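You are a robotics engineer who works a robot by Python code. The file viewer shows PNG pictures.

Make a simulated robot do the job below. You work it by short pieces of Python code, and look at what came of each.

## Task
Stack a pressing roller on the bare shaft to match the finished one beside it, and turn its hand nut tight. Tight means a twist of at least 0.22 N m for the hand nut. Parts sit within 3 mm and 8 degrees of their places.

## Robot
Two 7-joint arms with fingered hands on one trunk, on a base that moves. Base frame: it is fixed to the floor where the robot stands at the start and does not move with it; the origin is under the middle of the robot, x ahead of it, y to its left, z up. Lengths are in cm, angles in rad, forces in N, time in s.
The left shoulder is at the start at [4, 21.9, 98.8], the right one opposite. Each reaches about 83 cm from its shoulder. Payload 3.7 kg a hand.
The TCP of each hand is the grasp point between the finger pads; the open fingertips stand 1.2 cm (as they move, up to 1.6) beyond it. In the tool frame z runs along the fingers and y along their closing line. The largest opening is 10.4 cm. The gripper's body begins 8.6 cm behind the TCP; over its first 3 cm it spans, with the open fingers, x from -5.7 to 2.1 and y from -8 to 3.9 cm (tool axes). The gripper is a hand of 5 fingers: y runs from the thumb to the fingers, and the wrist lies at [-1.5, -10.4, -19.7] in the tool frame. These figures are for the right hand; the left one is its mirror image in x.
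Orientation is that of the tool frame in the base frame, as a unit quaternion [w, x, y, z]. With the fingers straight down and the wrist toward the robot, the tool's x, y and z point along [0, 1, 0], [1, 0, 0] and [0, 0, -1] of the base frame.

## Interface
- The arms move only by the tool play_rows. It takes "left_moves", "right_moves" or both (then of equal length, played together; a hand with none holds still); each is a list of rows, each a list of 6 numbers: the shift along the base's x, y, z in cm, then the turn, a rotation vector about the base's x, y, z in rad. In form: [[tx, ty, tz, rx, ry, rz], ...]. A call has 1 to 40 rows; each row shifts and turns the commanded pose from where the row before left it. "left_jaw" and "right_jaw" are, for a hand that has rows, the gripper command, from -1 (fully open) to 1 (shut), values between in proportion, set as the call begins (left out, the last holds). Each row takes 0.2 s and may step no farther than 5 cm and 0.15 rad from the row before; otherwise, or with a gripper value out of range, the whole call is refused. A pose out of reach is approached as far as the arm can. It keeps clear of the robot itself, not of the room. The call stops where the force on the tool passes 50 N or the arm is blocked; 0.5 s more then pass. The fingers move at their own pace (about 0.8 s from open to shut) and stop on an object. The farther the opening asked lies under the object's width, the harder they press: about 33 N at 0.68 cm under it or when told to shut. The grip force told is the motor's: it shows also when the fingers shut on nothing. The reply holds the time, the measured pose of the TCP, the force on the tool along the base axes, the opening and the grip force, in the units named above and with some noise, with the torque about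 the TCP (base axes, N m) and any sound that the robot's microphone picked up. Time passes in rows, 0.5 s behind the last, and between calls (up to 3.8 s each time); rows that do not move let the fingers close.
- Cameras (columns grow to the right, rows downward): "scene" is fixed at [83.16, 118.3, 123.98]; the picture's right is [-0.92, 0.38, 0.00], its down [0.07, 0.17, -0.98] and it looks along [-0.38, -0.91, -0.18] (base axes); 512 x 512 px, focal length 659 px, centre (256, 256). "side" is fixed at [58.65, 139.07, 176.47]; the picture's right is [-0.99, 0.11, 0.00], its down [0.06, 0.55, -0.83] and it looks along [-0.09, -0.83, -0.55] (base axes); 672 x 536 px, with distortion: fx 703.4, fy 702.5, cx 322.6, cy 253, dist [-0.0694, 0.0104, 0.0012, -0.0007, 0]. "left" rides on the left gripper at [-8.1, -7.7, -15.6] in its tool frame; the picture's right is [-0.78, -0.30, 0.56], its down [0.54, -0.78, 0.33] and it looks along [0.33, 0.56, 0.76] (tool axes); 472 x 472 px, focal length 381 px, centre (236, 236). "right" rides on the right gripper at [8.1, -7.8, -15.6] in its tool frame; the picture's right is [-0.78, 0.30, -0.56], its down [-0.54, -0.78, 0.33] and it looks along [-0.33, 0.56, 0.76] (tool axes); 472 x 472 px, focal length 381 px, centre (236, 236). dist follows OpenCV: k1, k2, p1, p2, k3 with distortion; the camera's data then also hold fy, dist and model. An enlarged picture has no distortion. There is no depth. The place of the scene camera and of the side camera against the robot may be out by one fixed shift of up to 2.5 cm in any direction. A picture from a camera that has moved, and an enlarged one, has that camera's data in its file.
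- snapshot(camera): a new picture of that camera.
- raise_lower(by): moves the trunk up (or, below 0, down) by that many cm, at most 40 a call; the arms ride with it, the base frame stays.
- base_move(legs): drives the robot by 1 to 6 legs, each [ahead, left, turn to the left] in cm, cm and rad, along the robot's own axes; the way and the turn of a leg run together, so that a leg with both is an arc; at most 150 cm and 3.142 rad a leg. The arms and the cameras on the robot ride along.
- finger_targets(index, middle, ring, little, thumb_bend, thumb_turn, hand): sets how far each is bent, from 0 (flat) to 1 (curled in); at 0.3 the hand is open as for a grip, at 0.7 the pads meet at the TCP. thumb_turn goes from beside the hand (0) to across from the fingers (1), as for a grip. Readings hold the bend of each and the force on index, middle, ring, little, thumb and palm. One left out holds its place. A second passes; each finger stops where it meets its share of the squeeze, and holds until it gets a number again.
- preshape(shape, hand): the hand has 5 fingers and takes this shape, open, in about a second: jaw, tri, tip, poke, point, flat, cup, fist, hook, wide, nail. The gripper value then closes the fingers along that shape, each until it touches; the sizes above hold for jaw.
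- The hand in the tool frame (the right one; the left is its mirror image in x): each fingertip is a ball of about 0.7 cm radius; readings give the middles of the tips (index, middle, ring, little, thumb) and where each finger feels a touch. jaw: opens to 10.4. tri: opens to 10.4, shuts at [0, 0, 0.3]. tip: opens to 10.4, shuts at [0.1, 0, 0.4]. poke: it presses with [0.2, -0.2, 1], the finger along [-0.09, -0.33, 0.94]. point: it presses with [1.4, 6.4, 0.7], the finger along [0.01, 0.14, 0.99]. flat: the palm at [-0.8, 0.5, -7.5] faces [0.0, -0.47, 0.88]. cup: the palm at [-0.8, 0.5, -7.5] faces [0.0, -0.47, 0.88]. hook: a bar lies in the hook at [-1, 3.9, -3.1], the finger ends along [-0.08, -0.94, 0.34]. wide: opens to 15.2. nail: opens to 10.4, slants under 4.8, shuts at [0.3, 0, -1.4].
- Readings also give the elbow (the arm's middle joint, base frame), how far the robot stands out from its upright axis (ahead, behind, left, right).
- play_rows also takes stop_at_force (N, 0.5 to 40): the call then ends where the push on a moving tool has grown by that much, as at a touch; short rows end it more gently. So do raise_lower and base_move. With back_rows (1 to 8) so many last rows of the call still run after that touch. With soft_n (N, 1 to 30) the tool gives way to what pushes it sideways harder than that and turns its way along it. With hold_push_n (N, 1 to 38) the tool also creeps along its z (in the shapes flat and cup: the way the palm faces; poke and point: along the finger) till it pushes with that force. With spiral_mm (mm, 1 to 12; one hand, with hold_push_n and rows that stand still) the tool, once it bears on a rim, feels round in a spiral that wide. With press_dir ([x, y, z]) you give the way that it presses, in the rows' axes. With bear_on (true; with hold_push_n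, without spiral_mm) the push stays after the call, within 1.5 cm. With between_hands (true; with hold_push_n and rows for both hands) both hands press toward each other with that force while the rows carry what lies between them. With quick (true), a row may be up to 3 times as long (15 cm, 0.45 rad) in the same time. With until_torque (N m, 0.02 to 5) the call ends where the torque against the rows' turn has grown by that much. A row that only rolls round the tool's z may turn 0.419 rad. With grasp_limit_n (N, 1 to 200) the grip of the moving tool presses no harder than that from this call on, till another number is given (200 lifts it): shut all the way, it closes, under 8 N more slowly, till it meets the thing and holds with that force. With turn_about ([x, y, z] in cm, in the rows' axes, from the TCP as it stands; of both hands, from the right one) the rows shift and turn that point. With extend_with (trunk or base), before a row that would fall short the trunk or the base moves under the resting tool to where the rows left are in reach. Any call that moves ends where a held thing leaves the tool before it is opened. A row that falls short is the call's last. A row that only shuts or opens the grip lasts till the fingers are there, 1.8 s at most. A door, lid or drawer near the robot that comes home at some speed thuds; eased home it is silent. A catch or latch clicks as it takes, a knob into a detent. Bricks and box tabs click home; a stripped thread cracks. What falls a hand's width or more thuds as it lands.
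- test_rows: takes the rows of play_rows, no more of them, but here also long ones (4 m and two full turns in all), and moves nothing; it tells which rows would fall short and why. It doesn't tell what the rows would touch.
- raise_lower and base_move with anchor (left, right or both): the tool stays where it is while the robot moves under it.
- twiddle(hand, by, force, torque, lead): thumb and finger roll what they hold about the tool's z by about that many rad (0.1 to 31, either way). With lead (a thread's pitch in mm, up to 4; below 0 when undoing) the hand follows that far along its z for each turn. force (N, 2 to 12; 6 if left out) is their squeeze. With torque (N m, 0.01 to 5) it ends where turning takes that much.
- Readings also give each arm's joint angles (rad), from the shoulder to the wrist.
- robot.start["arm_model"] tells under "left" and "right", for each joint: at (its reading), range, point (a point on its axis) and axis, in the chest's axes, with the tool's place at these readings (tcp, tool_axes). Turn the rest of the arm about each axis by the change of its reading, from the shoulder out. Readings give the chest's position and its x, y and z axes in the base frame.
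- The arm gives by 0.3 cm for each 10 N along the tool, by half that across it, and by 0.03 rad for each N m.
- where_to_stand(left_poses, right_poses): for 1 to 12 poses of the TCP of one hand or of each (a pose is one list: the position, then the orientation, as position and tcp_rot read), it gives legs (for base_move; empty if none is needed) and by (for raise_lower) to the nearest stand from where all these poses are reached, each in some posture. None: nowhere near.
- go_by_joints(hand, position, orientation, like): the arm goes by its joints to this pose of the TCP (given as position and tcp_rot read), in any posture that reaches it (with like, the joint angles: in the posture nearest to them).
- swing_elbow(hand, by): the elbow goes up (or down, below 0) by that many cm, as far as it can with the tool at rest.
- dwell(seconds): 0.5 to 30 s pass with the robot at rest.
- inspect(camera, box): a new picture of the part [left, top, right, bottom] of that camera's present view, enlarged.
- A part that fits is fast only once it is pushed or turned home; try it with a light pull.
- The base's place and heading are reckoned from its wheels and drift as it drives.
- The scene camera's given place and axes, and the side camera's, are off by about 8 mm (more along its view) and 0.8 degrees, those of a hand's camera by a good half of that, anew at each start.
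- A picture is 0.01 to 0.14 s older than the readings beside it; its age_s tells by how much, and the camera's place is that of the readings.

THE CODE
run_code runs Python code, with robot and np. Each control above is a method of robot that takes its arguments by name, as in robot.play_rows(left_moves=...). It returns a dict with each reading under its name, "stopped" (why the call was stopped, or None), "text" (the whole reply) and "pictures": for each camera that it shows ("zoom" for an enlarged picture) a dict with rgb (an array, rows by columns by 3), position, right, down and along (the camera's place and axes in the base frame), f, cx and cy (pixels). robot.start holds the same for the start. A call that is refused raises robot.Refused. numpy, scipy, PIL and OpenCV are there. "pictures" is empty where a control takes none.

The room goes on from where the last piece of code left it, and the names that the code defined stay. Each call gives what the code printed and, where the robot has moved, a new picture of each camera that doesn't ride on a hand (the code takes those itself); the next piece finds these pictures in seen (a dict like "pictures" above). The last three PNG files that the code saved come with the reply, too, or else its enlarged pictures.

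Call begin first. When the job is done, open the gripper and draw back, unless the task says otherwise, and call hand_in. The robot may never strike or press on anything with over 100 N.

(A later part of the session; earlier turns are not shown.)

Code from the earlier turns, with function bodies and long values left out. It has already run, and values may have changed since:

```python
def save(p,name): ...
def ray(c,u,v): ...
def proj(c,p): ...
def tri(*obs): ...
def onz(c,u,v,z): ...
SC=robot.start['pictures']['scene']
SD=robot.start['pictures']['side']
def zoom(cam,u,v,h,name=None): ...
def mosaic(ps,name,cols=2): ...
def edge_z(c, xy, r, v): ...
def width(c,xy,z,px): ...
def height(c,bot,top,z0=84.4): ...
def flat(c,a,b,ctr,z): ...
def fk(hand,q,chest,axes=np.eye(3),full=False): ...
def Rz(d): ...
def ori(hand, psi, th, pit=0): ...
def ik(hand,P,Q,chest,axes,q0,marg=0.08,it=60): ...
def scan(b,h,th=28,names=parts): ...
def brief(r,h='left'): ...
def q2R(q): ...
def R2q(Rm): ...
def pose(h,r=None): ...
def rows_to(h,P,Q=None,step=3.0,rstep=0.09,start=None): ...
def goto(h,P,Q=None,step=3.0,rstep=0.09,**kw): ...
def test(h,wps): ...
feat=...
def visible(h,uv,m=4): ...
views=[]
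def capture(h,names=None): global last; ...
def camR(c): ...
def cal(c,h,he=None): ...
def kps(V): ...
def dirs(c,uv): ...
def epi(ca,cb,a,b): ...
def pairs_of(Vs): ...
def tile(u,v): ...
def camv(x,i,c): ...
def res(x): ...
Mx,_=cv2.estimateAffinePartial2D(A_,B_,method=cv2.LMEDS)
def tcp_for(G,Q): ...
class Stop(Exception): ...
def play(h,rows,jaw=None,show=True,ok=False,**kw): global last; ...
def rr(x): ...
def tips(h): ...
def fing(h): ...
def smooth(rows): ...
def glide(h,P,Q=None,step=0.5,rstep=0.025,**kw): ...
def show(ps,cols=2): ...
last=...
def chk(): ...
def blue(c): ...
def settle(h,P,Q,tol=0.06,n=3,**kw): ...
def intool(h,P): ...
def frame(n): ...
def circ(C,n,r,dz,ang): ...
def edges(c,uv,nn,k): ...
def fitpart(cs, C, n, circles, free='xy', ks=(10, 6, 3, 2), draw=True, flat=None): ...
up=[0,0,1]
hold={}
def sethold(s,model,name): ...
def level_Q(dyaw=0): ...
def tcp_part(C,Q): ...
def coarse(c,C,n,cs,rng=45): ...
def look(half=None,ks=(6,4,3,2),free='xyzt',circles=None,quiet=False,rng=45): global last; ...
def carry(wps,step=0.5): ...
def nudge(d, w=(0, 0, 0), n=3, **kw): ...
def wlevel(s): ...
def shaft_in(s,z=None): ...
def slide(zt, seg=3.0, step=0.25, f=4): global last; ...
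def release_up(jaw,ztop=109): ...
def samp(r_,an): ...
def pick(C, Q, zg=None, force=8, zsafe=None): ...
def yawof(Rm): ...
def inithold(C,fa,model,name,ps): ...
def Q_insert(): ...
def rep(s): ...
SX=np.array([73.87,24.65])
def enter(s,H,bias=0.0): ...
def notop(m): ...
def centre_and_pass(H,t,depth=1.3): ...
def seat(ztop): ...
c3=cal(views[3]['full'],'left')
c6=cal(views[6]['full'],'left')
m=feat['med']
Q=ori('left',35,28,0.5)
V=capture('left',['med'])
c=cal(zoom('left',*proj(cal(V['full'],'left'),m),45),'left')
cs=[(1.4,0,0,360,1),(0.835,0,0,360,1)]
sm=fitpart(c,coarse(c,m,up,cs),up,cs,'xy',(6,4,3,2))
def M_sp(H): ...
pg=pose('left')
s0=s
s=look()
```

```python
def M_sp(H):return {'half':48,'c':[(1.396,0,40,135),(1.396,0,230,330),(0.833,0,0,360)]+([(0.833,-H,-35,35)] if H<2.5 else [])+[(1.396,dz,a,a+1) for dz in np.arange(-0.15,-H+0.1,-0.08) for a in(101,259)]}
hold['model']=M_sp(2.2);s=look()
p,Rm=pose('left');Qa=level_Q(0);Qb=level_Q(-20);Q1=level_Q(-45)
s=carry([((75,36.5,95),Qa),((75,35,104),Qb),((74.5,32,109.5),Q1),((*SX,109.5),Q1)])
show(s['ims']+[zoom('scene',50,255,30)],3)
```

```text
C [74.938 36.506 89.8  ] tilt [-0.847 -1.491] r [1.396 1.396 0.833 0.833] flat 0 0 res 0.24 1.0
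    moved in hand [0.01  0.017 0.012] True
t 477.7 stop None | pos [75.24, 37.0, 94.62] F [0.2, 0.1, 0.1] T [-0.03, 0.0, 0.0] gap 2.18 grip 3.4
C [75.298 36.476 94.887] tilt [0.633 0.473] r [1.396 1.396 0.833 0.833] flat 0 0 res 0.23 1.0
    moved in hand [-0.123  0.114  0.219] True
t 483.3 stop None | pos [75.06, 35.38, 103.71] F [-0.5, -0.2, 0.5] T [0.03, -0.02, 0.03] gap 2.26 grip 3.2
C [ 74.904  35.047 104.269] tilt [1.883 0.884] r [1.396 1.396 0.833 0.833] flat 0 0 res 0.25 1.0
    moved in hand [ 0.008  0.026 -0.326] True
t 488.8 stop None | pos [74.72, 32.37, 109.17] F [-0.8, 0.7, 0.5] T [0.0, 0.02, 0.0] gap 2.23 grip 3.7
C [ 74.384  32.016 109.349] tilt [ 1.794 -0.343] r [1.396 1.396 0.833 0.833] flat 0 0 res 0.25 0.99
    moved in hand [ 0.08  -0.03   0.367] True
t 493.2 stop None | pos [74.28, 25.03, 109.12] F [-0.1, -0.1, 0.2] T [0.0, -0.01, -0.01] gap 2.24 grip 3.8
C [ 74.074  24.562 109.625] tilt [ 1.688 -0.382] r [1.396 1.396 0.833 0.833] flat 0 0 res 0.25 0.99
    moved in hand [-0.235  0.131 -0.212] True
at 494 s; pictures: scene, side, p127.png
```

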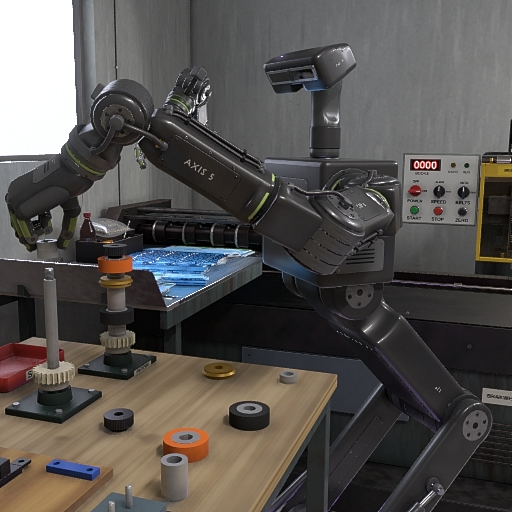

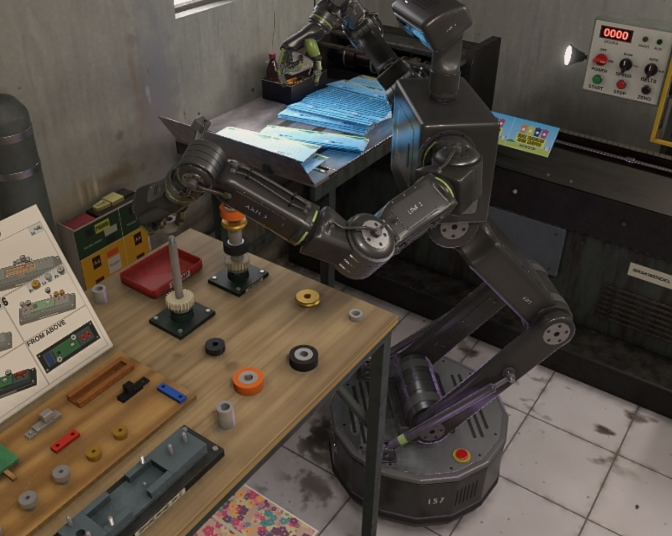

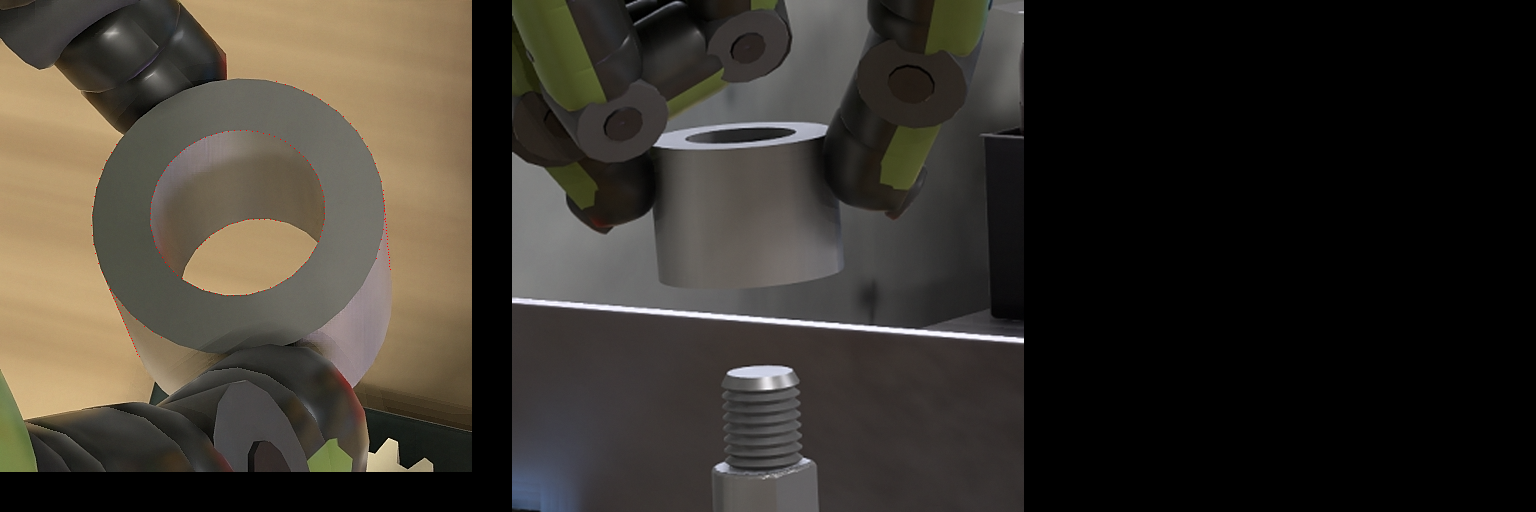

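```python
s=enter(s,2.2,0.0)
t=shaft_in(s)
show(t['ims']+[zoom('left',*proj(cal(robot.snapshot(camera='left')['pictures']['left'],'left'),s['C']),30),zoom('scene',50,270,22)],3)
```

```text
t 495.3 stop None | pos [74.16, 25.14, 107.82] F [0.2, 0.3, -0.3] T [-0.02, 0.0, -0.01] gap 2.24 grip 3.4
C [ 73.759  24.713 108.268] tilt [ 0.543 -0.299] r [1.396 1.396 0.833 0.833] flat 0 0 res 0.26 0.98
    moved in hand [ 0.029 -0.188  0.035] True
t 497.3 stop None | pos [74.2, 24.97, 107.81] F [0.5, -0.4, -0.1] T [-0.01, -0.01, 0.01] gap 2.24 grip 3.7
t 500.3 stop None | pos [74.15, 24.87, 106.5] F [0.2, -0.4, -1.4] T [0.02, 0.01, -0.02] gap 2.28 grip 3.3
C [ 73.83   24.541 106.784] tilt [0.496 0.071] r [1.396 1.396 0.833 0.833] flat 0 0 res 0.24 0.99
    moved in hand [0.172 0.066 0.084] True
shaft [ 73.793  24.641 105.8  ] res 0.34 offset [-0.037  0.099]
at 501 s; pictures: scene, side, p128.png
```

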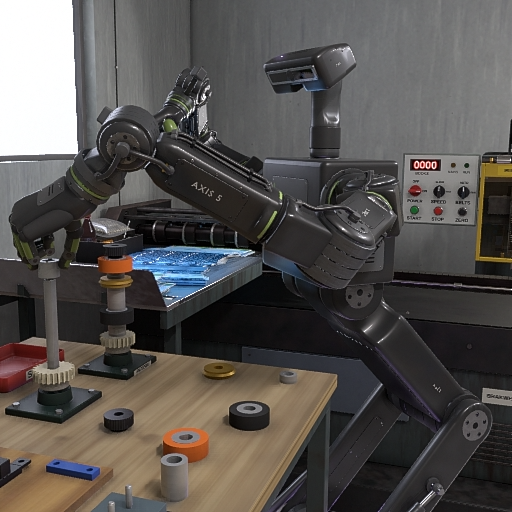

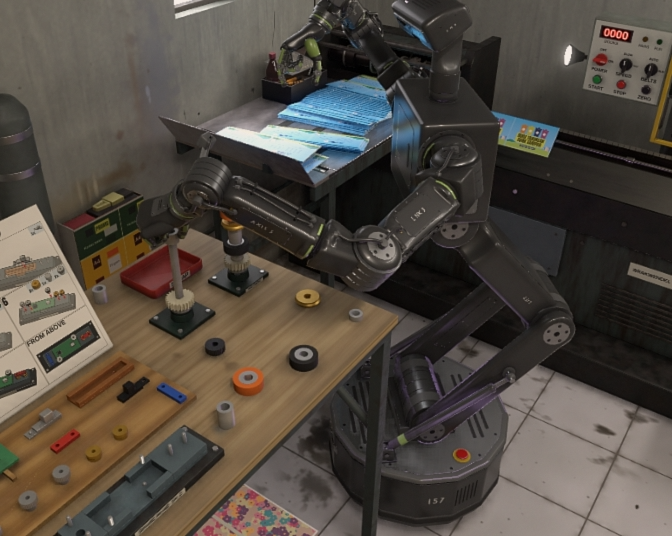

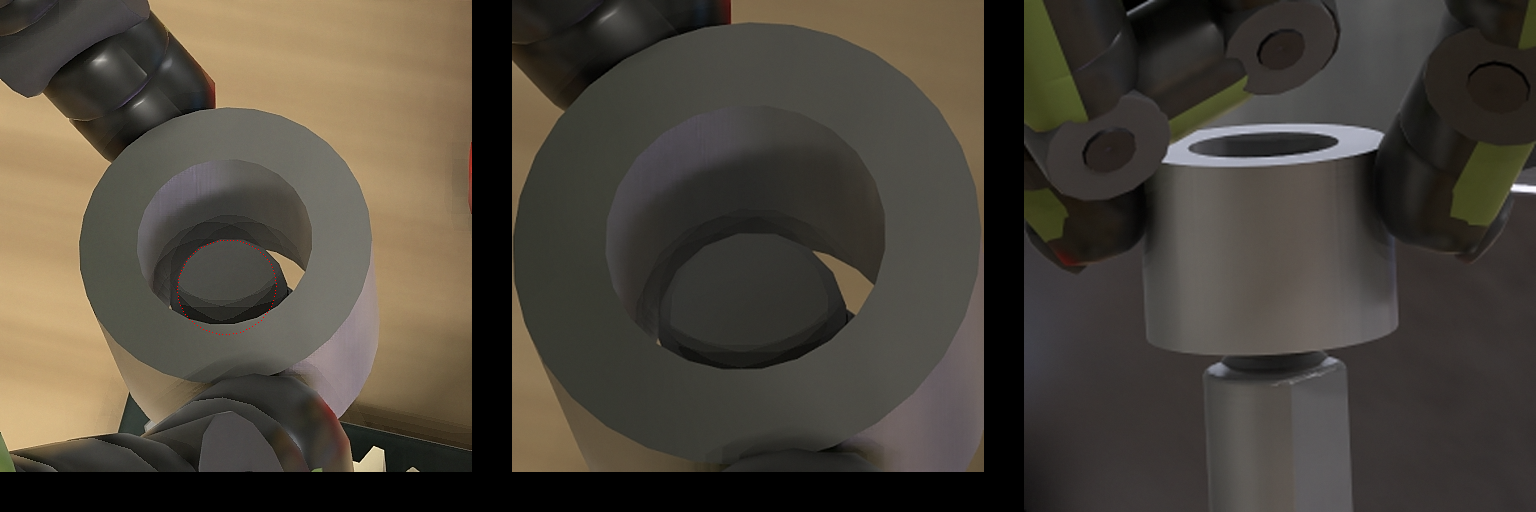

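```python
def notop(m):return [c_ for c_ in m['c'] if c_[1]==0 or c_[0]>1]
s,t,st=centre_and_pass(2.2,t)
ok=False
if not st:
    ok=seat(91.9+2.2);print(ok)
    if ok:release_up(0.1)
show(t['ims']+[zoom('scene',54,360,45),zoom('side',181,290,30)],3)
```

```text
C [ 73.849  24.588 106.752] tilt [0.496 0.071] r [1.396 1.396 0.833 1.396] flat 0 0 res 0.25 0.99
    moved in hand [-0.128 -0.053  0.005] True
shaft [ 73.797  24.637 105.8  ] res 0.43 offset [-0.052  0.049]
C [ 73.839  24.747 106.879] tilt [0.496 0.071] r [1.396 1.396 0.833 1.396] flat 0 0 res 0.25 0.99
    moved in hand [-0.021 -0.003 -0.077] True
shaft [ 73.919  24.678 105.8  ] res 0.27 offset [ 0.08  -0.069]
t 507.5 stop None | pos [74.22, 25.07, 105.21] F [0.0, -0.7, 0.7] T [0.01, 0.0, 0.01] gap 2.28 grip 3.4
  fingers [2.8, 0.0, 0.0, 0.0, 2.8, 0.0] tips [-0.02, 1.79, 0.31] [-0.01, -1.96, 0.32] z [104.958 104.926] touch [[-0.1, 1.27, 0.47], None, None, None, [-0.1, -1.38, 0.24]]
t 511.1 stop None | pos [74.18, 25.05, 102.15] F [0.9, -0.2, -0.4] T [-0.02, -0.02, -0.01] gap 2.34 grip 3.7
   elbow [38.4, 42.0, 107.51] [2.7, 0.0, 0.1, 0.0, 2.5, 0.1]
t 514.6 stop None | pos [74.17, 25.13, 99.2] F [0.0, -0.2, -0.8] T [0.0, 0.01, -0.01] gap 2.36 grip 3.4
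   elbow [37.96, 42.18, 106.18] [2.8, 0.0, 0.1, 0.0, 2.4, 0.1]
t 518.1 stop None | pos [74.12, 25.13, 96.19] F [0.8, 0.4, 0.1] T [-0.01, -0.02, 0.03] gap 2.22 grip 3.6
   elbow [37.43, 42.08, 104.82] [3.2, 0.0, 0.0, 0.0, 2.0, 0.1]
t 520.8 stop None | pos [74.12, 25.13, 94.36] F [0.9, 1.1, 0.9] T [-0.01, 0.0, -0.03] gap 2.22 grip 3.6
   elbow [37.2, 42.22, 104.14] [3.3, 0.1, 0.1, 0.0, 2.0, 0.1]
t 524.7 stop stopped in row 15 (left hand): the force on the tool changed by as much as was asked; the commanded pose now lies on the row's line, as far along as the tool got | pos [74.15, 25.26, 93.5] F [1.3, 0.0, 1.0] T [-0.01, 0.0, -0.01] gap 2.17 grip 7.1
  fingers [7.7, 0.0, 0.0, 0.0, 6.3, 0.0] tips [0.07, 1.63, 0.37] [0.04, -1.91, 0.32] z [93.149 93.193] touch [[-0.29, 1.28, 0.47], None, None, None, [-0.09, -1.38, 0.28]]
part top z 93.92 expected 94.10000000000001
True
t 526.6 stop None | pos [74.12, 25.24, 93.45] F [0.2, -1.3, 0.4] T [0.0, 0.02, 0.03] gap 4.69 grip 0.2
  fingers [0.0, 0.1, 0.0, 0.1, 0.0, 0.0] tips [0.01, 2.96, 0.43] [-0.01, -3.15, 0.24] z [93.084 93.23 ] touch None
t 528.3 stop None | pos [74.06, 25.15, 95.09] F [-0.8, -0.8, -0.1] T [-0.01, -0.03, -0.02] gap 4.69 grip 0.1
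t 534.9 stop None | pos [74.17, 25.14, 108.92] F [-0.1, -0.5, 0.1] T [0.03, 0.01, -0.03] gap 4.69 grip 0.2
at 535 s; pictures: scene, side, p129.png
```

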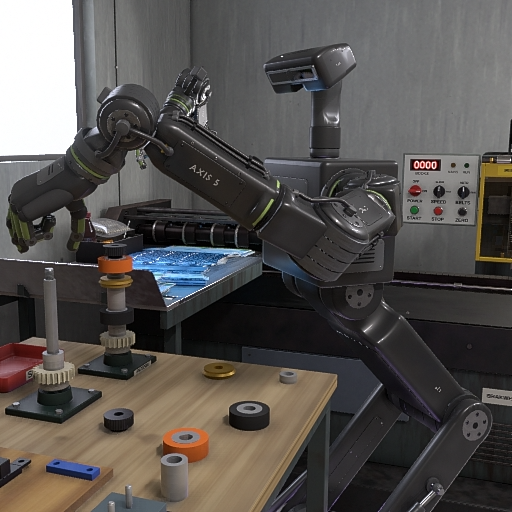

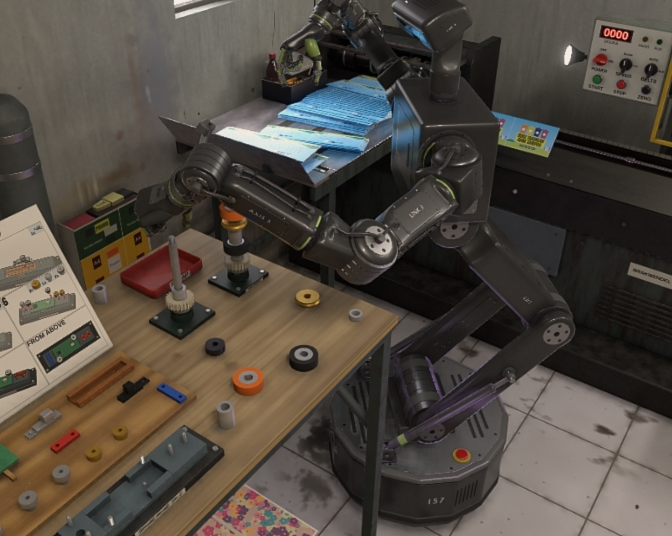

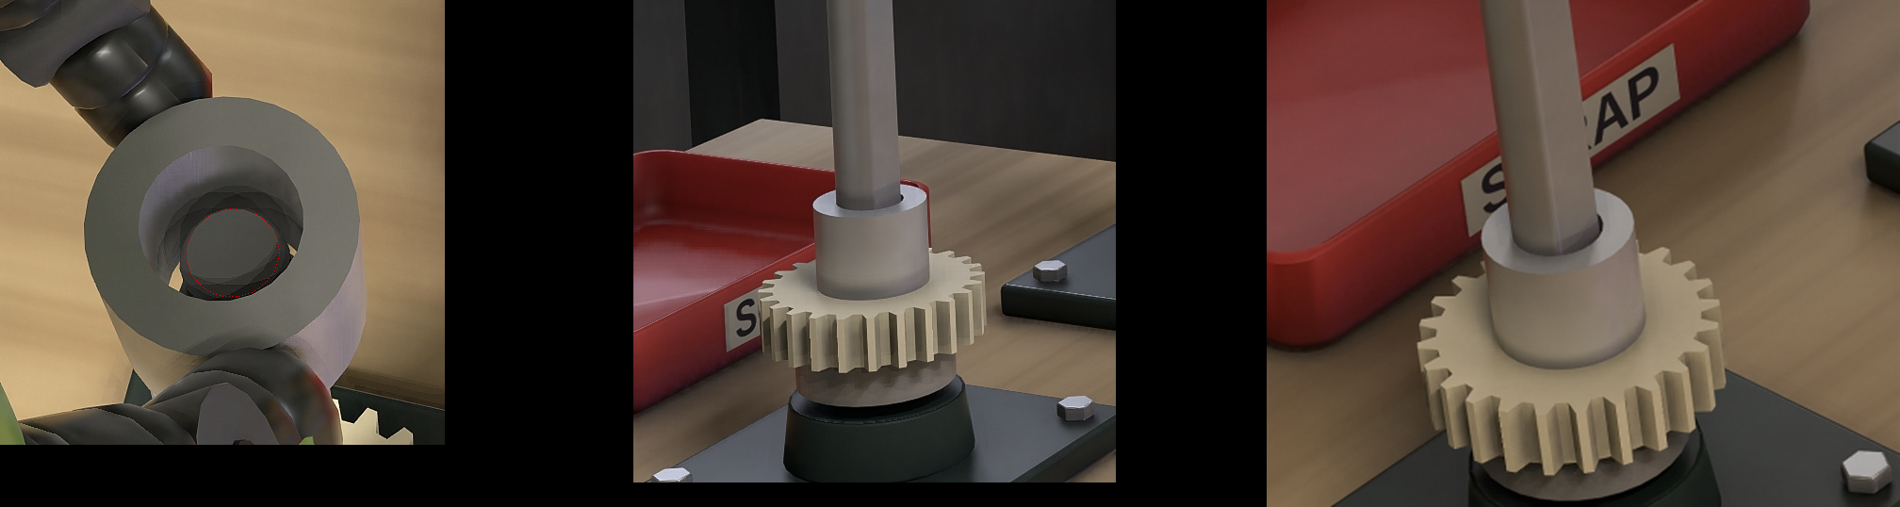

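```python
k=feat['black'];Q=ori('left',-72,28,0.5)
test('left',[((64,36,110),ori('left',-30,28,.5)),((k[0],k[1],104),Q),(tcp_for((k[0],k[1],87.3),Q),Q),((k[0]+3,k[1],100),Q),((66,32,109.5),ori('left',0,28,.5)),((74,25,109.5),ori('left',15,28,.5)),((74,25,95),ori('left',15,28,.5))])
goto('left',(64,36,110),ori('left',-30,28,.5),step=2,jaw=-0.38)
goto('left',(k[0],k[1],104),Q,step=2,rstep=0.07);print(last['left_elbow'],last['left_joint angles'])
goto('left',tcp_for((k[0],k[1],92),Q),Q,step=1.0,stop_at_force=4);print(last['left_elbow'],last['left_joint angles'])
V=capture('left',['black'])
show([V['full']]+list(V['z'].values()),3)
```

```text
every row is in reach
left fingertips at the last pose, as now bent (base frame): [[76.9, 25.6, 94.7], [72.8, 27.8, 98.9], [72.0, 29.5, 98.8], [71.5, 30.8, 98.8], [70.9, 24.1, 94.8]]
t 537.1 stop None | pos [63.98, 36.13, 110.12] F [-0.4, 0.1, 0.3] T [0.01, 0.01, 0.0] gap 7.19 grip 0.1
t 540.4 stop None | pos [50.76, 40.03, 103.82] F [-1.0, 0.1, -0.2] T [0.0, -0.02, 0.02] gap 7.19 grip 0.1
[29.77, 47.67, 113.35] [1.524, 1.269, -1.23, 1.147, 2.264, -2.018, -0.923]
t 545.5 stop None | pos [51.04, 40.19, 92.35] F [-0.6, 0.2, 0.9] T [-0.01, 0.01, 0.0] gap 7.19 grip 0.1
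[29.05, 47.91, 110.84] [1.339, 1.292, -1.377, 1.161, 2.271, -1.787, -1.155]
at 546 s; pictures: scene, side, p130.png
```

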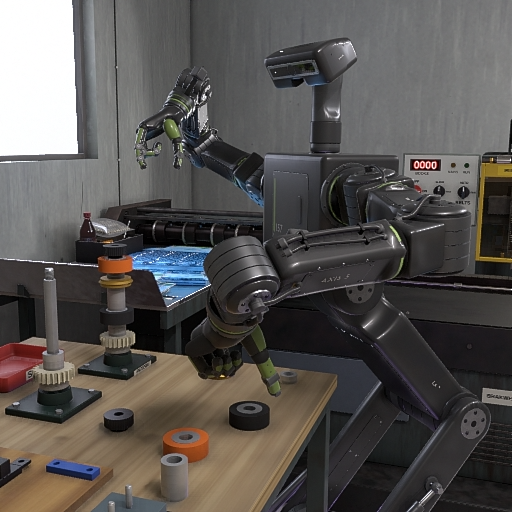

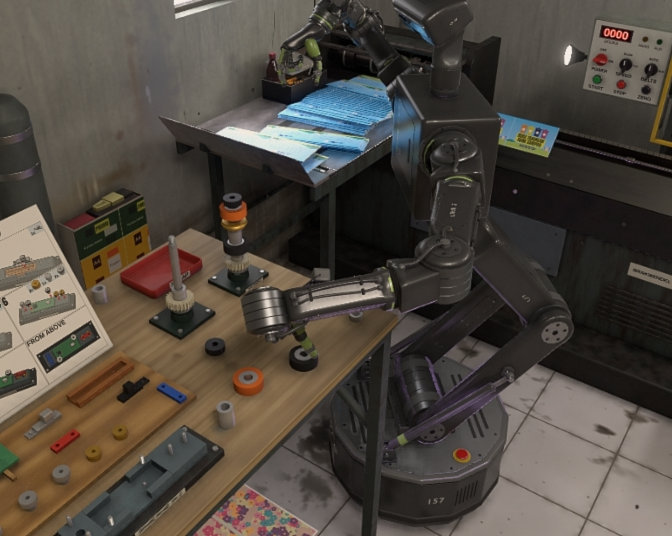

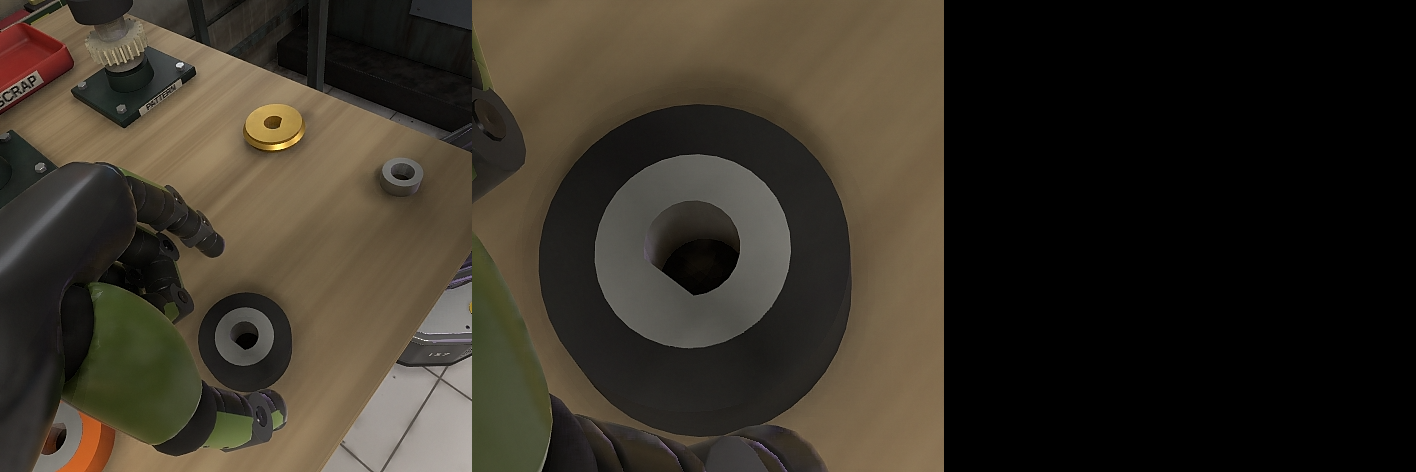

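```python
c=cal(V['z']['black'],'left');C0=onz(c,693-472,249,88.25)
print(flat(c,(651-472,263),(694-472,296),(693-472,249),88.25))
y0=yawof(pose('left')[1])
cs=[(0.831,0,0,360,1),(1.7,0,0,360,1),(2.7,-0.03,y0-90,y0+95,1),(0.831,-2.0,y0-35,y0+30,0)]
sk=fitpart(c,C0,up,cs,'xy',(8,4,3,2),flat=(0.63,0.42,52));rep(sk)
M_roll={'half':70,'fl':1,'c':[(0.831,0,0,360),(sk['r'][1],0,0,360),(sk['r'][2],-0.03,25,100),(sk['r'][2],-0.03,-100,-25),(0.831,-2.0,-30,25)]}
pick(sk['C'],Q,zg=87.35,force=10)
pg=pose('left');inithold(sk['C'],sk['fa'],M_roll,'black',pg)
s0=look(rng=50)
play('left',[[0,0,0.15,0,0,0]]*10);fing('left')
s=look()
show(sk['ims']+s0['ims']+s['ims']+[zoom('scene',249,400,35)],2)
```

```text
(np.float64(51.5), 'len', np.float64(0.95), 'dist', np.float64(0.62), array([50.926, 40.041, 88.25 ]))
C [50.947 40.006 88.25 ] tilt [0. 0.] r [0.832 1.696 2.687 0.831] flat 52.0 0.636 res 0.24 1.0
t 549.7 stop None | pos [51.25, 40.15, 87.73] F [-0.5, -0.5, -0.2] T [-0.01, -0.01, -0.01] gap 7.19 grip 0.0
t 553.9 stop None | pos [50.97, 40.15, 87.62] F [0.4, -0.8, 0.6] T [0.02, 0.02, 0.03] gap 4.75 grip 9.8
  fingers [9.0, 0.0, 0.0, 0.0, 9.0, 0.1] tips [0.0, 3.1, 0.4] [-0.02, -3.23, 0.23] z [87.292 87.399] touch [[0.08, 2.72, 0.32], None, None, None, [-0.03, -2.57, 0.23]]
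C [50.981 40.09  88.254] tilt [-0.02   0.202] r [0.831 1.696 2.687 2.687] flat 54.1 0.638 res 0.24 1.0
    moved in hand [ 0.049 -0.069 -0.031] True
t 556.8 stop None | pos [51.0, 40.1, 89.24] F [-0.1, -0.1, -1.4] T [-0.02, -0.02, 0.01] gap 4.72 grip 9.9
  fingers [9.0, 0.0, 0.1, 0.0, 9.0, 0.1] tips [0.0, 3.1, 0.4] [0.09, -3.21, 0.32] z [88.913 88.887] touch [[0.14, 2.61, 0.4], None, None, None, [0.03, -2.56, 0.23]]
C [50.986 40.136 89.705] tilt [-0.501  0.73 ] r [0.831 1.696 2.687 2.687] flat 52.9 0.639 res 0.24 1.0
    moved in hand [ 0.071 -0.104  0.141] True
at 557 s; pictures: scene, side, p131.png
```

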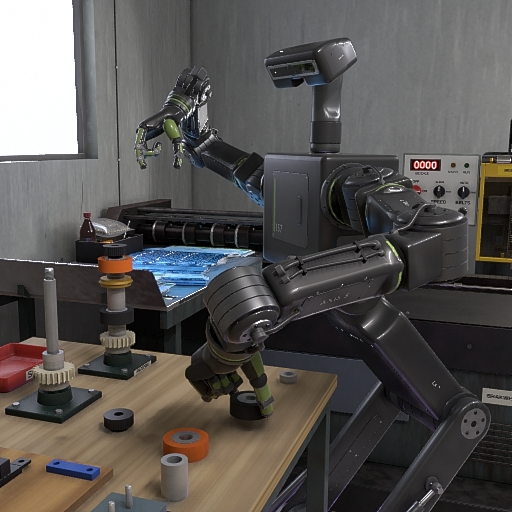

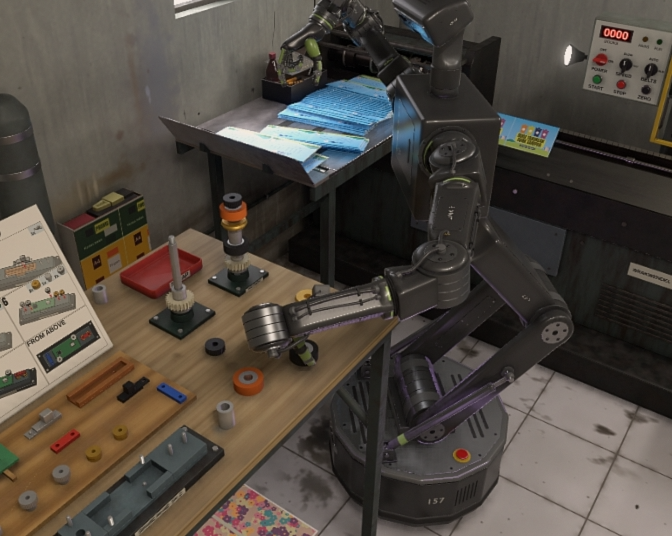

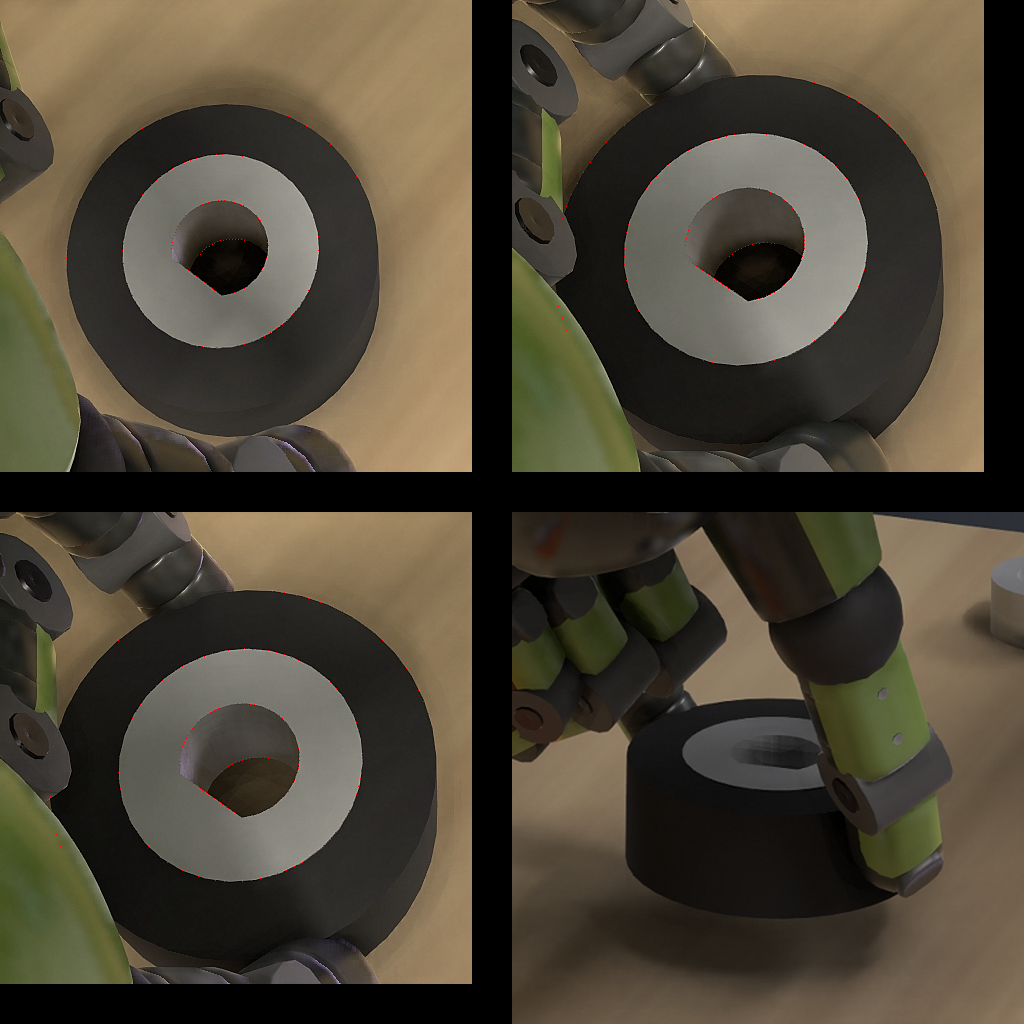

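```python
Q1=Q_insert();print('yaw',yawof(Q1));Qa=level_Q(20);Qb=level_Q(60)
s=carry([((52,38,94),Qa),((58,33,101),Qb),((66,28,109.3),Q1),((*SX,109.3),Q1)])
s=enter(s,2.0,0.06)
t=shaft_in(s)
show(t['ims']+[zoom('left',*proj(cal(robot.snapshot(camera='left')['pictures']['left'],'left'),s['C']),30),zoom('scene',50,270,22)],3)
```

```text
yaw 13.850947136113886
t 561.3 stop None | pos [51.94, 38.04, 93.57] F [-0.2, -0.6, -1.0] T [0.0, -0.05, 0.03] gap 4.71 grip 9.7
C [51.755 37.844 94.071] tilt [0.465 0.196] r [0.831 1.696 2.687 2.687] flat 73.8 0.639 res 0.24 1.0
    moved in hand [-0.243  0.09   0.089] True
t 568.4 stop None | pos [58.23, 33.25, 100.62] F [-0.2, 1.0, -0.5] T [-0.02, -0.02, 0.02] gap 4.71 grip 9.7
C [ 58.021  33.205 101.091] tilt [0.751 0.122] r [0.831 1.696 2.687 2.687] flat 113.5 0.641 res 0.24 1.0
    moved in hand [ 0.178 -0.252 -0.046] True
t 575.8 stop None | pos [66.13, 28.09, 108.86] F [1.0, 0.1, -0.2] T [0.0, 0.02, 0.0] gap 4.71 grip 10.4
C [ 66.036  28.097 109.329] tilt [0.456 0.705] r [0.831 1.696 2.687 2.687] flat 139.9 0.638 res 0.24 1.0
    moved in hand [ 0.087  0.114 -0.057] True
t 580.9 stop None | pos [74.15, 24.67, 108.76] F [0.0, 1.1, -0.9] T [0.05, 0.02, -0.01] gap 4.71 grip 10.2
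C [ 73.871  24.52  109.299] tilt [0.716 0.825] r [0.831 1.696 2.687 2.687] flat 140.1 0.64 res 0.25 1.0
    moved in hand [-0.092 -0.198 -0.017] True
t 583.3 stop None | pos [74.0, 24.72, 107.63] F [0.2, 0.7, -1.4] T [0.01, 0.0, 0.02] gap 4.71 grip 10.0
C [ 73.916  24.603 108.088] tilt [-0.112 -0.141] r [0.831 1.696 2.687 2.687] flat 138.4 0.64 res 0.24 0.99
    moved in hand [0.007 0.173 0.061] True
t 585.1 stop None | pos [73.98, 24.77, 107.64] F [0.0, 0.0, -0.3] T [0.01, 0.0, -0.01] gap 4.71 grip 10.5
t 588.4 stop None | pos [73.96, 24.84, 106.12] F [-0.8, 0.5, -0.7] T [0.01, 0.01, -0.02] gap 4.74 grip 10.1
C [ 73.777  24.795 106.749] tilt [0.21  0.075] r [0.831 1.696 2.687 2.687] flat 138.7 0.639 res 0.24 0.99
    moved in hand [-0.018 -0.1   -0.126] True
shaft [ 73.829  24.777 105.8  ] res 0.34 offset [ 0.052 -0.019]
at 589 s; pictures: scene, side, p132.png
```

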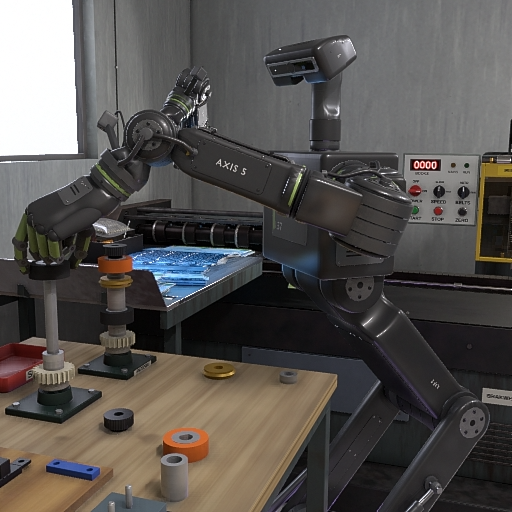

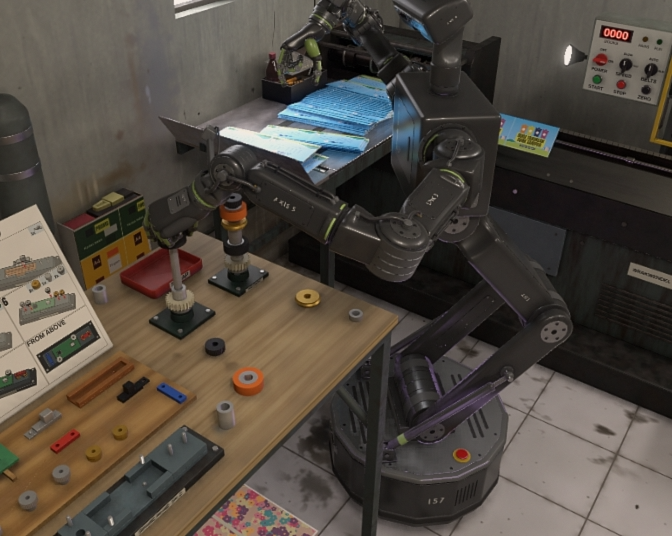

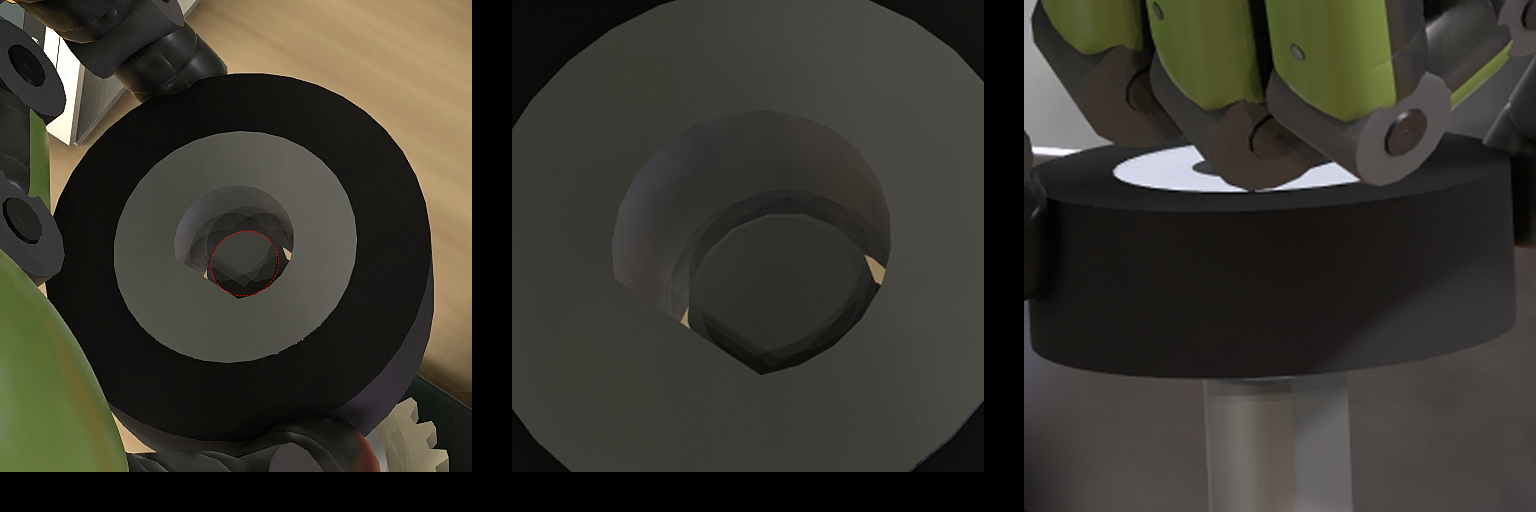

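```python
s,t,st=centre_and_pass(2.0,t)
ok=False
if not st:
    ok=seat(94.05+2.0);print(ok)
    if ok:release_up(-0.38)
show(t['ims']+[zoom('scene',54,355,50),zoom('side',181,285,35)],3)
```

```text
C [ 73.776  24.794 106.751] tilt [0.21  0.075] r [0.831 1.696 2.687 2.687] flat 138.6 0.638 res 0.24 0.99
    moved in hand [0.012 0.    0.003] True
shaft [ 73.826  24.774 105.8  ] res 0.29 offset [ 0.05 -0.02]
C [ 73.858  24.651 106.769] tilt [0.21  0.075] r [0.831 1.696 2.687 2.687] flat 138.8 0.639 res 0.24 0.99
    moved in hand [-0.005 -0.032  0.117] True
shaft [ 73.903  24.619 105.8  ] res 0.56 offset [ 0.044 -0.032]
t 596.0 stop None | pos [73.92, 24.62, 104.9] F [-0.1, 0.1, -0.3] T [-0.03, -0.01, -0.01] gap 4.73 grip 9.5
  fingers [9.8, 0.1, 0.0, 0.0, 10.0, 0.0] tips [0.0, 3.1, 0.4] [-0.19, -3.09, 0.26] z [104.569 104.731] touch [[0.03, 2.67, 0.35], None, None, None, [-0.01, -2.6, 0.31]]
t 599.4 stop None | pos [74.07, 24.92, 101.8] F [-0.5, -1.2, -0.3] T [0.01, -0.02, -0.02] gap 4.7 grip 10.3
   elbow [35.34, 44.4, 112.21] [8.9, 0.0, 0.0, 0.0, 9.5, 0.0]
t 603.2 stop None | pos [74.15, 24.68, 98.95] F [0.1, 0.4, -0.8] T [0.02, -0.01, -0.01] gap 4.7 grip 10.3
   elbow [34.89, 44.98, 111.11] [9.2, 0.0, 0.1, 0.0, 9.1, 0.0]
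t 606.6 stop None | pos [74.06, 24.8, 96.16] F [0.8, -0.1, -0.1] T [-0.01, 0.0, -0.03] gap 4.65 grip 10.4
   elbow [34.45, 44.87, 109.89] [9.6, 0.0, 0.0, 0.1, 9.6, 0.0]
t 609.6 stop stopped in row 12 (left hand): the force on the tool changed by as much as was asked; the commanded pose now lies on the row's line, as far along as the tool got | pos [74.03, 24.81, 95.54] F [-0.1, 0.4, 0.9] T [-0.02, 0.01, -0.03] gap 4.66 grip 10.1
  fingers [8.9, 0.1, 0.0, 0.0, 9.5, 0.0] tips [0.0, 3.1, 0.4] [-0.15, -3.17, 0.32] z [95.209 95.299] touch [[0.01, 2.57, 0.42], None, None, None, [-0.13, -2.61, 0.24]]
part top z 96.07 expected 96.05
True
t 611.4 stop None | pos [74.08, 24.81, 95.5] F [0.0, 0.0, 0.9] T [0.01, -0.01, 0.01] gap 7.38 grip 0.1
  fingers [0.1, 0.1, 0.0, 0.0, 0.1, 0.0] tips [0.02, 4.25, 0.34] [0.1, -4.45, 0.35] z [95.22 95.11] touch None
t 613.0 stop None | pos [74.14, 24.76, 97.07] F [0.2, 0.2, 0.3] T [-0.02, 0.0, 0.0] gap 7.38 grip 0.1
t 619.0 stop None | pos [74.15, 24.67, 108.73] F [-0.6, 1.0, 0.5] T [0.0, 0.01, 0.0] gap 7.38 grip 0.2
at 619 s; pictures: scene, side, p133.png
```

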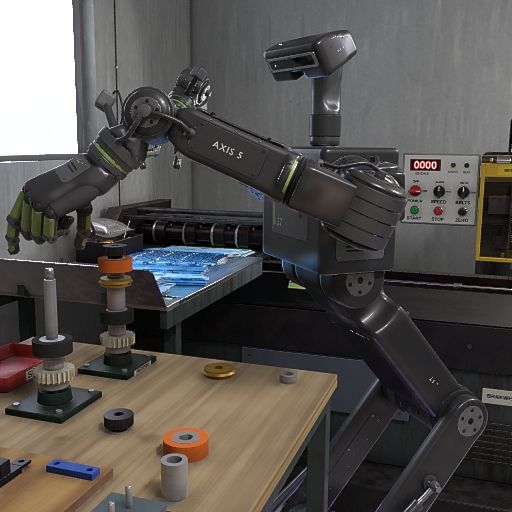

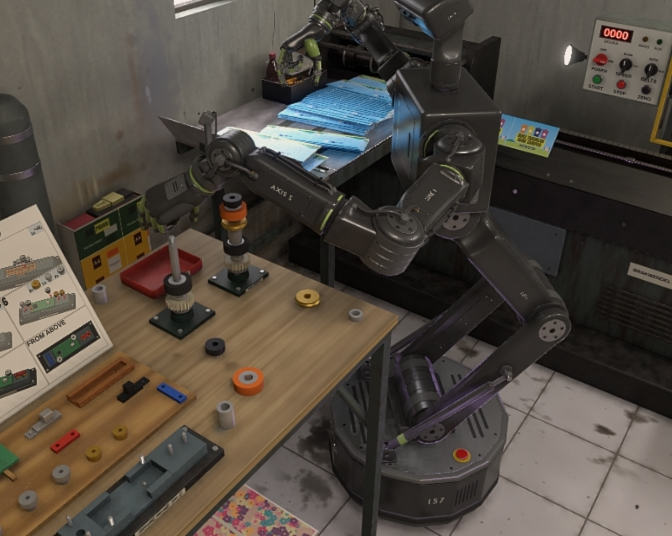

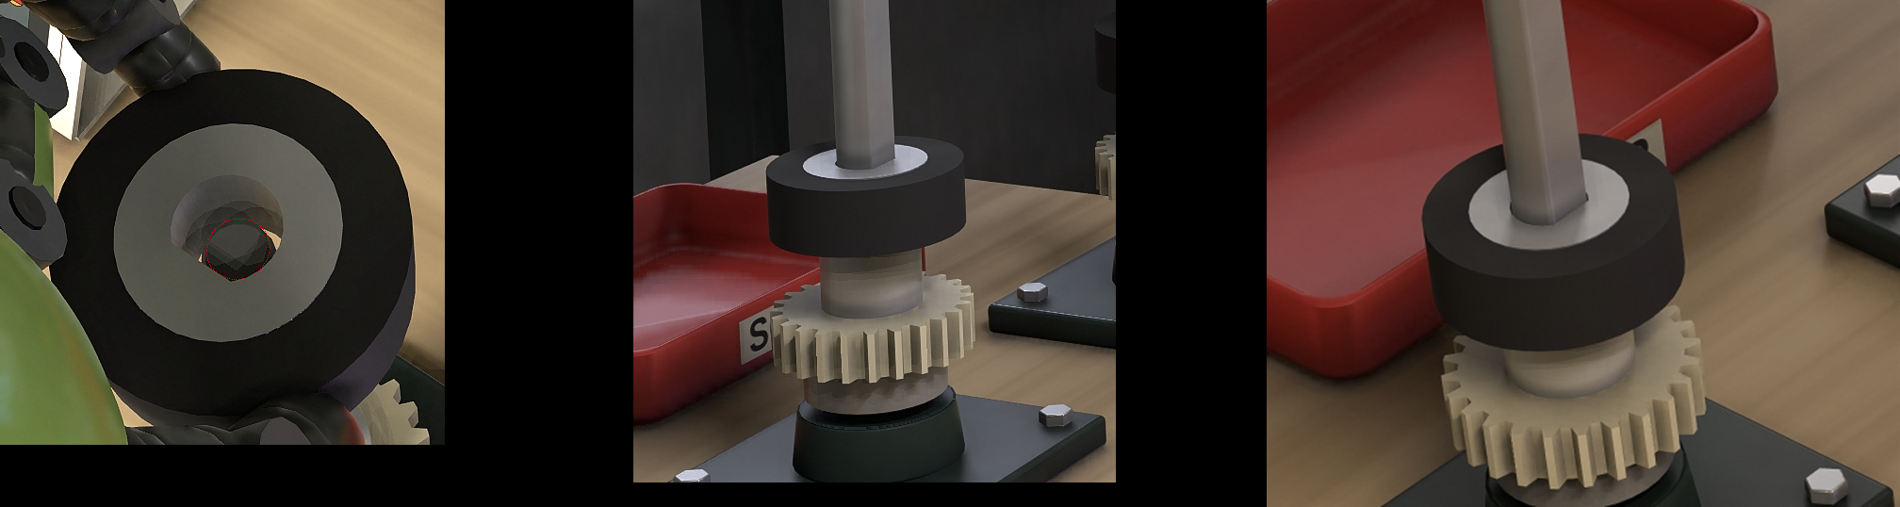

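```python
l=feat['long'];Q=ori('left',35,28,0.5)
test('left',[((66,48,108),Q),(tcp_for((l[0],l[1],89.3),Q),Q)])
goto('left',(68,40,110),ori('left',25,28,.5),step=2,jaw=0.15)
goto('left',(l[0],l[1]-2,102),Q,step=2,stop_at_force=5);print(last['left_elbow'])
V=capture('left',['long'])
for nm,a,b in [('jig pin',(129,490),(185,429)),('jig corner',(111,493),(185,426)),('jig plate corner',(168,499),(223,452))]:
    pp=tri((SC,*a),(SD,*b));print(nm,Mx@np.r_[pp[0][:2],1],pp[0][2]+1.8,pp[1])
show([V['full']]+list(V['z'].values())+[zoom('side',200,430,70)],3)
```

```text
every row is in reach
left fingertips at the last pose, as now bent (base frame): [[68.5, 56.6, 89.5], [62.7, 56.4, 93.5], [61.4, 57.8, 93.6], [60.6, 58.7, 93.6], [61.3, 51.6, 89.5]]
t 621.2 stop None | pos [67.78, 40.13, 110.07] F [0.2, 0.4, 0.1] T [0.02, 0.03, -0.04] gap 4.23 grip 0.1
t 628.0 stop None | pos [65.18, 51.86, 102.05] F [0.3, -0.2, 0.3] T [-0.03, 0.0, 0.03] gap 4.23 grip 0.1
[21.87, 49.18, 113.11]
jig pin [71.111 59.101] 91.46213266858533 [0.5, 0.5]
jig corner [71.878 55.955] 89.24595308159991 [0.03, 0.03]
jig plate corner [66.548 61.41 ] 89.69635270071818 [1.2, 1.2]
at 629 s; pictures: scene, side, p134.png
```

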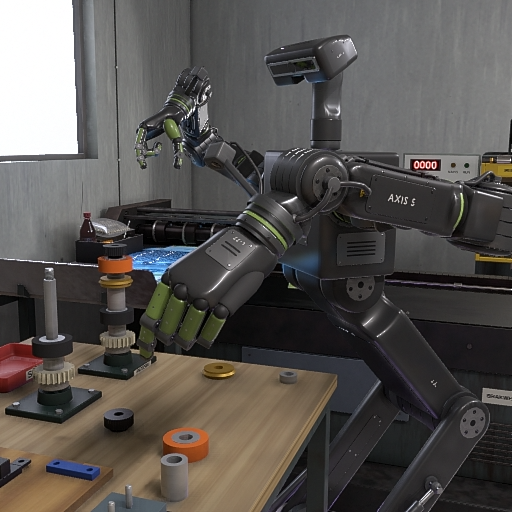

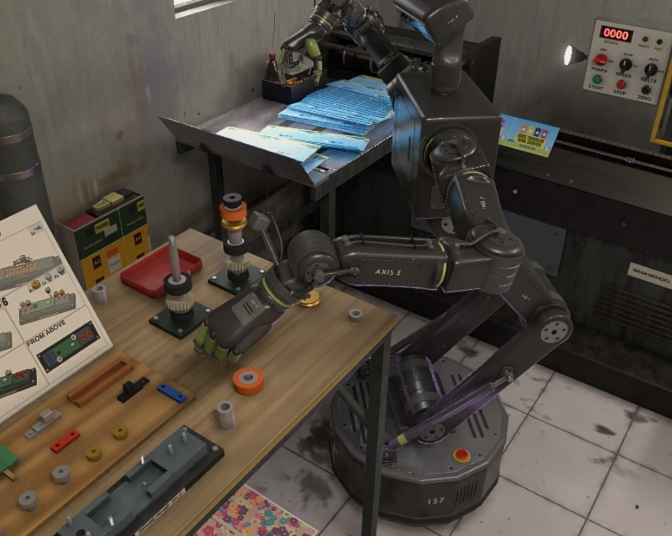

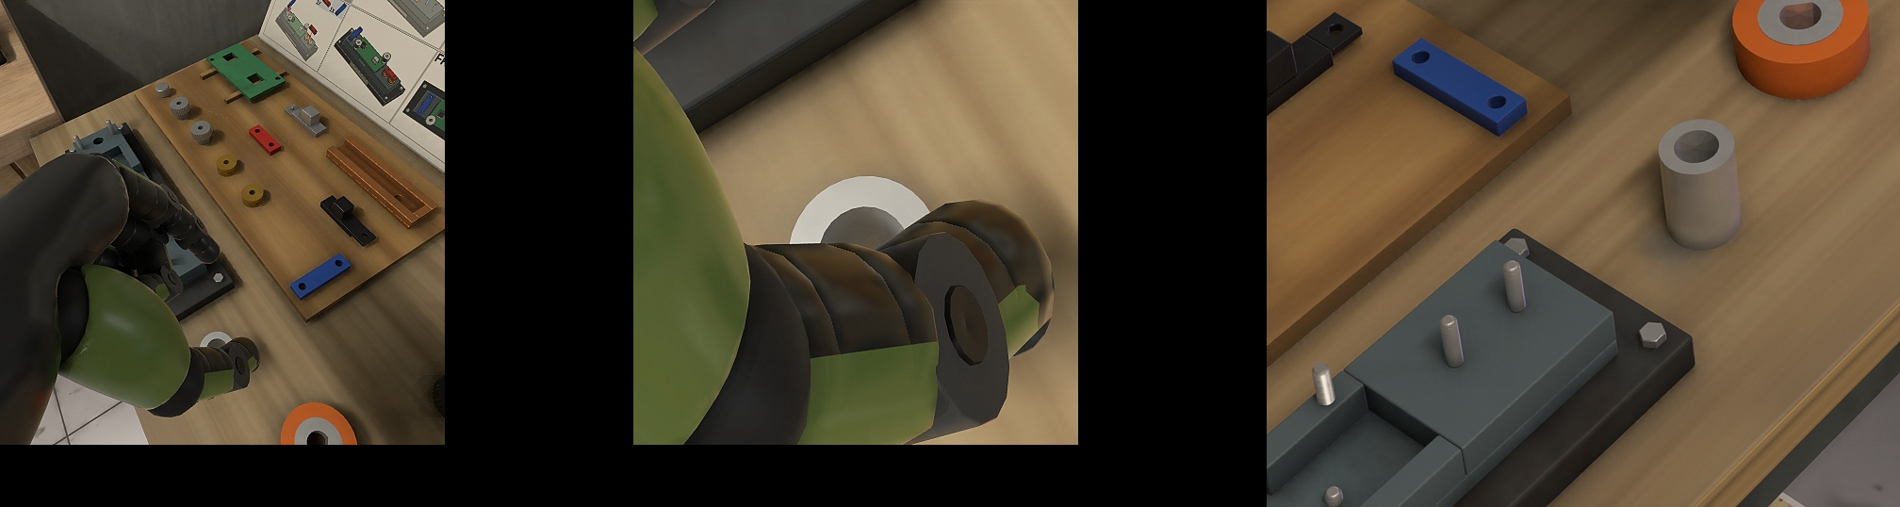

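```python
Q=ori('left',45,28,0.5)
goto('left',tcp_for((l[0],l[1],93.5),Q),Q,step=0.8,stop_at_force=3);print(last['left_elbow'])
V=capture('left',[])
c=cal(zoom('left',*proj(cal(V['full'],'left'),l),48),'left');y0=45
cs=[(1.396,0,y0-130,y0+130,0),(0.833,0,0,360,0)]
sl=fitpart(c,coarse(c,l,up,cs,60),up,cs,'xyz',(6,4,3,2));rep(sl)
show([V['full']]+sl['ims']+[zoom('scene',165,460,50)],3)
```

```text
t 632.3 stop None | pos [65.04, 54.16, 93.89] F [0.5, 0.0, 0.6] T [-0.02, -0.01, -0.03] gap 4.23 grip 0.1
[21.15, 49.54, 112.84]
C [64.944 53.663 90.201] tilt [0. 0.] r [1.396 0.833] flat 0 0 res 0.25 1.0
at 633 s; pictures: scene, side, p135.png
```

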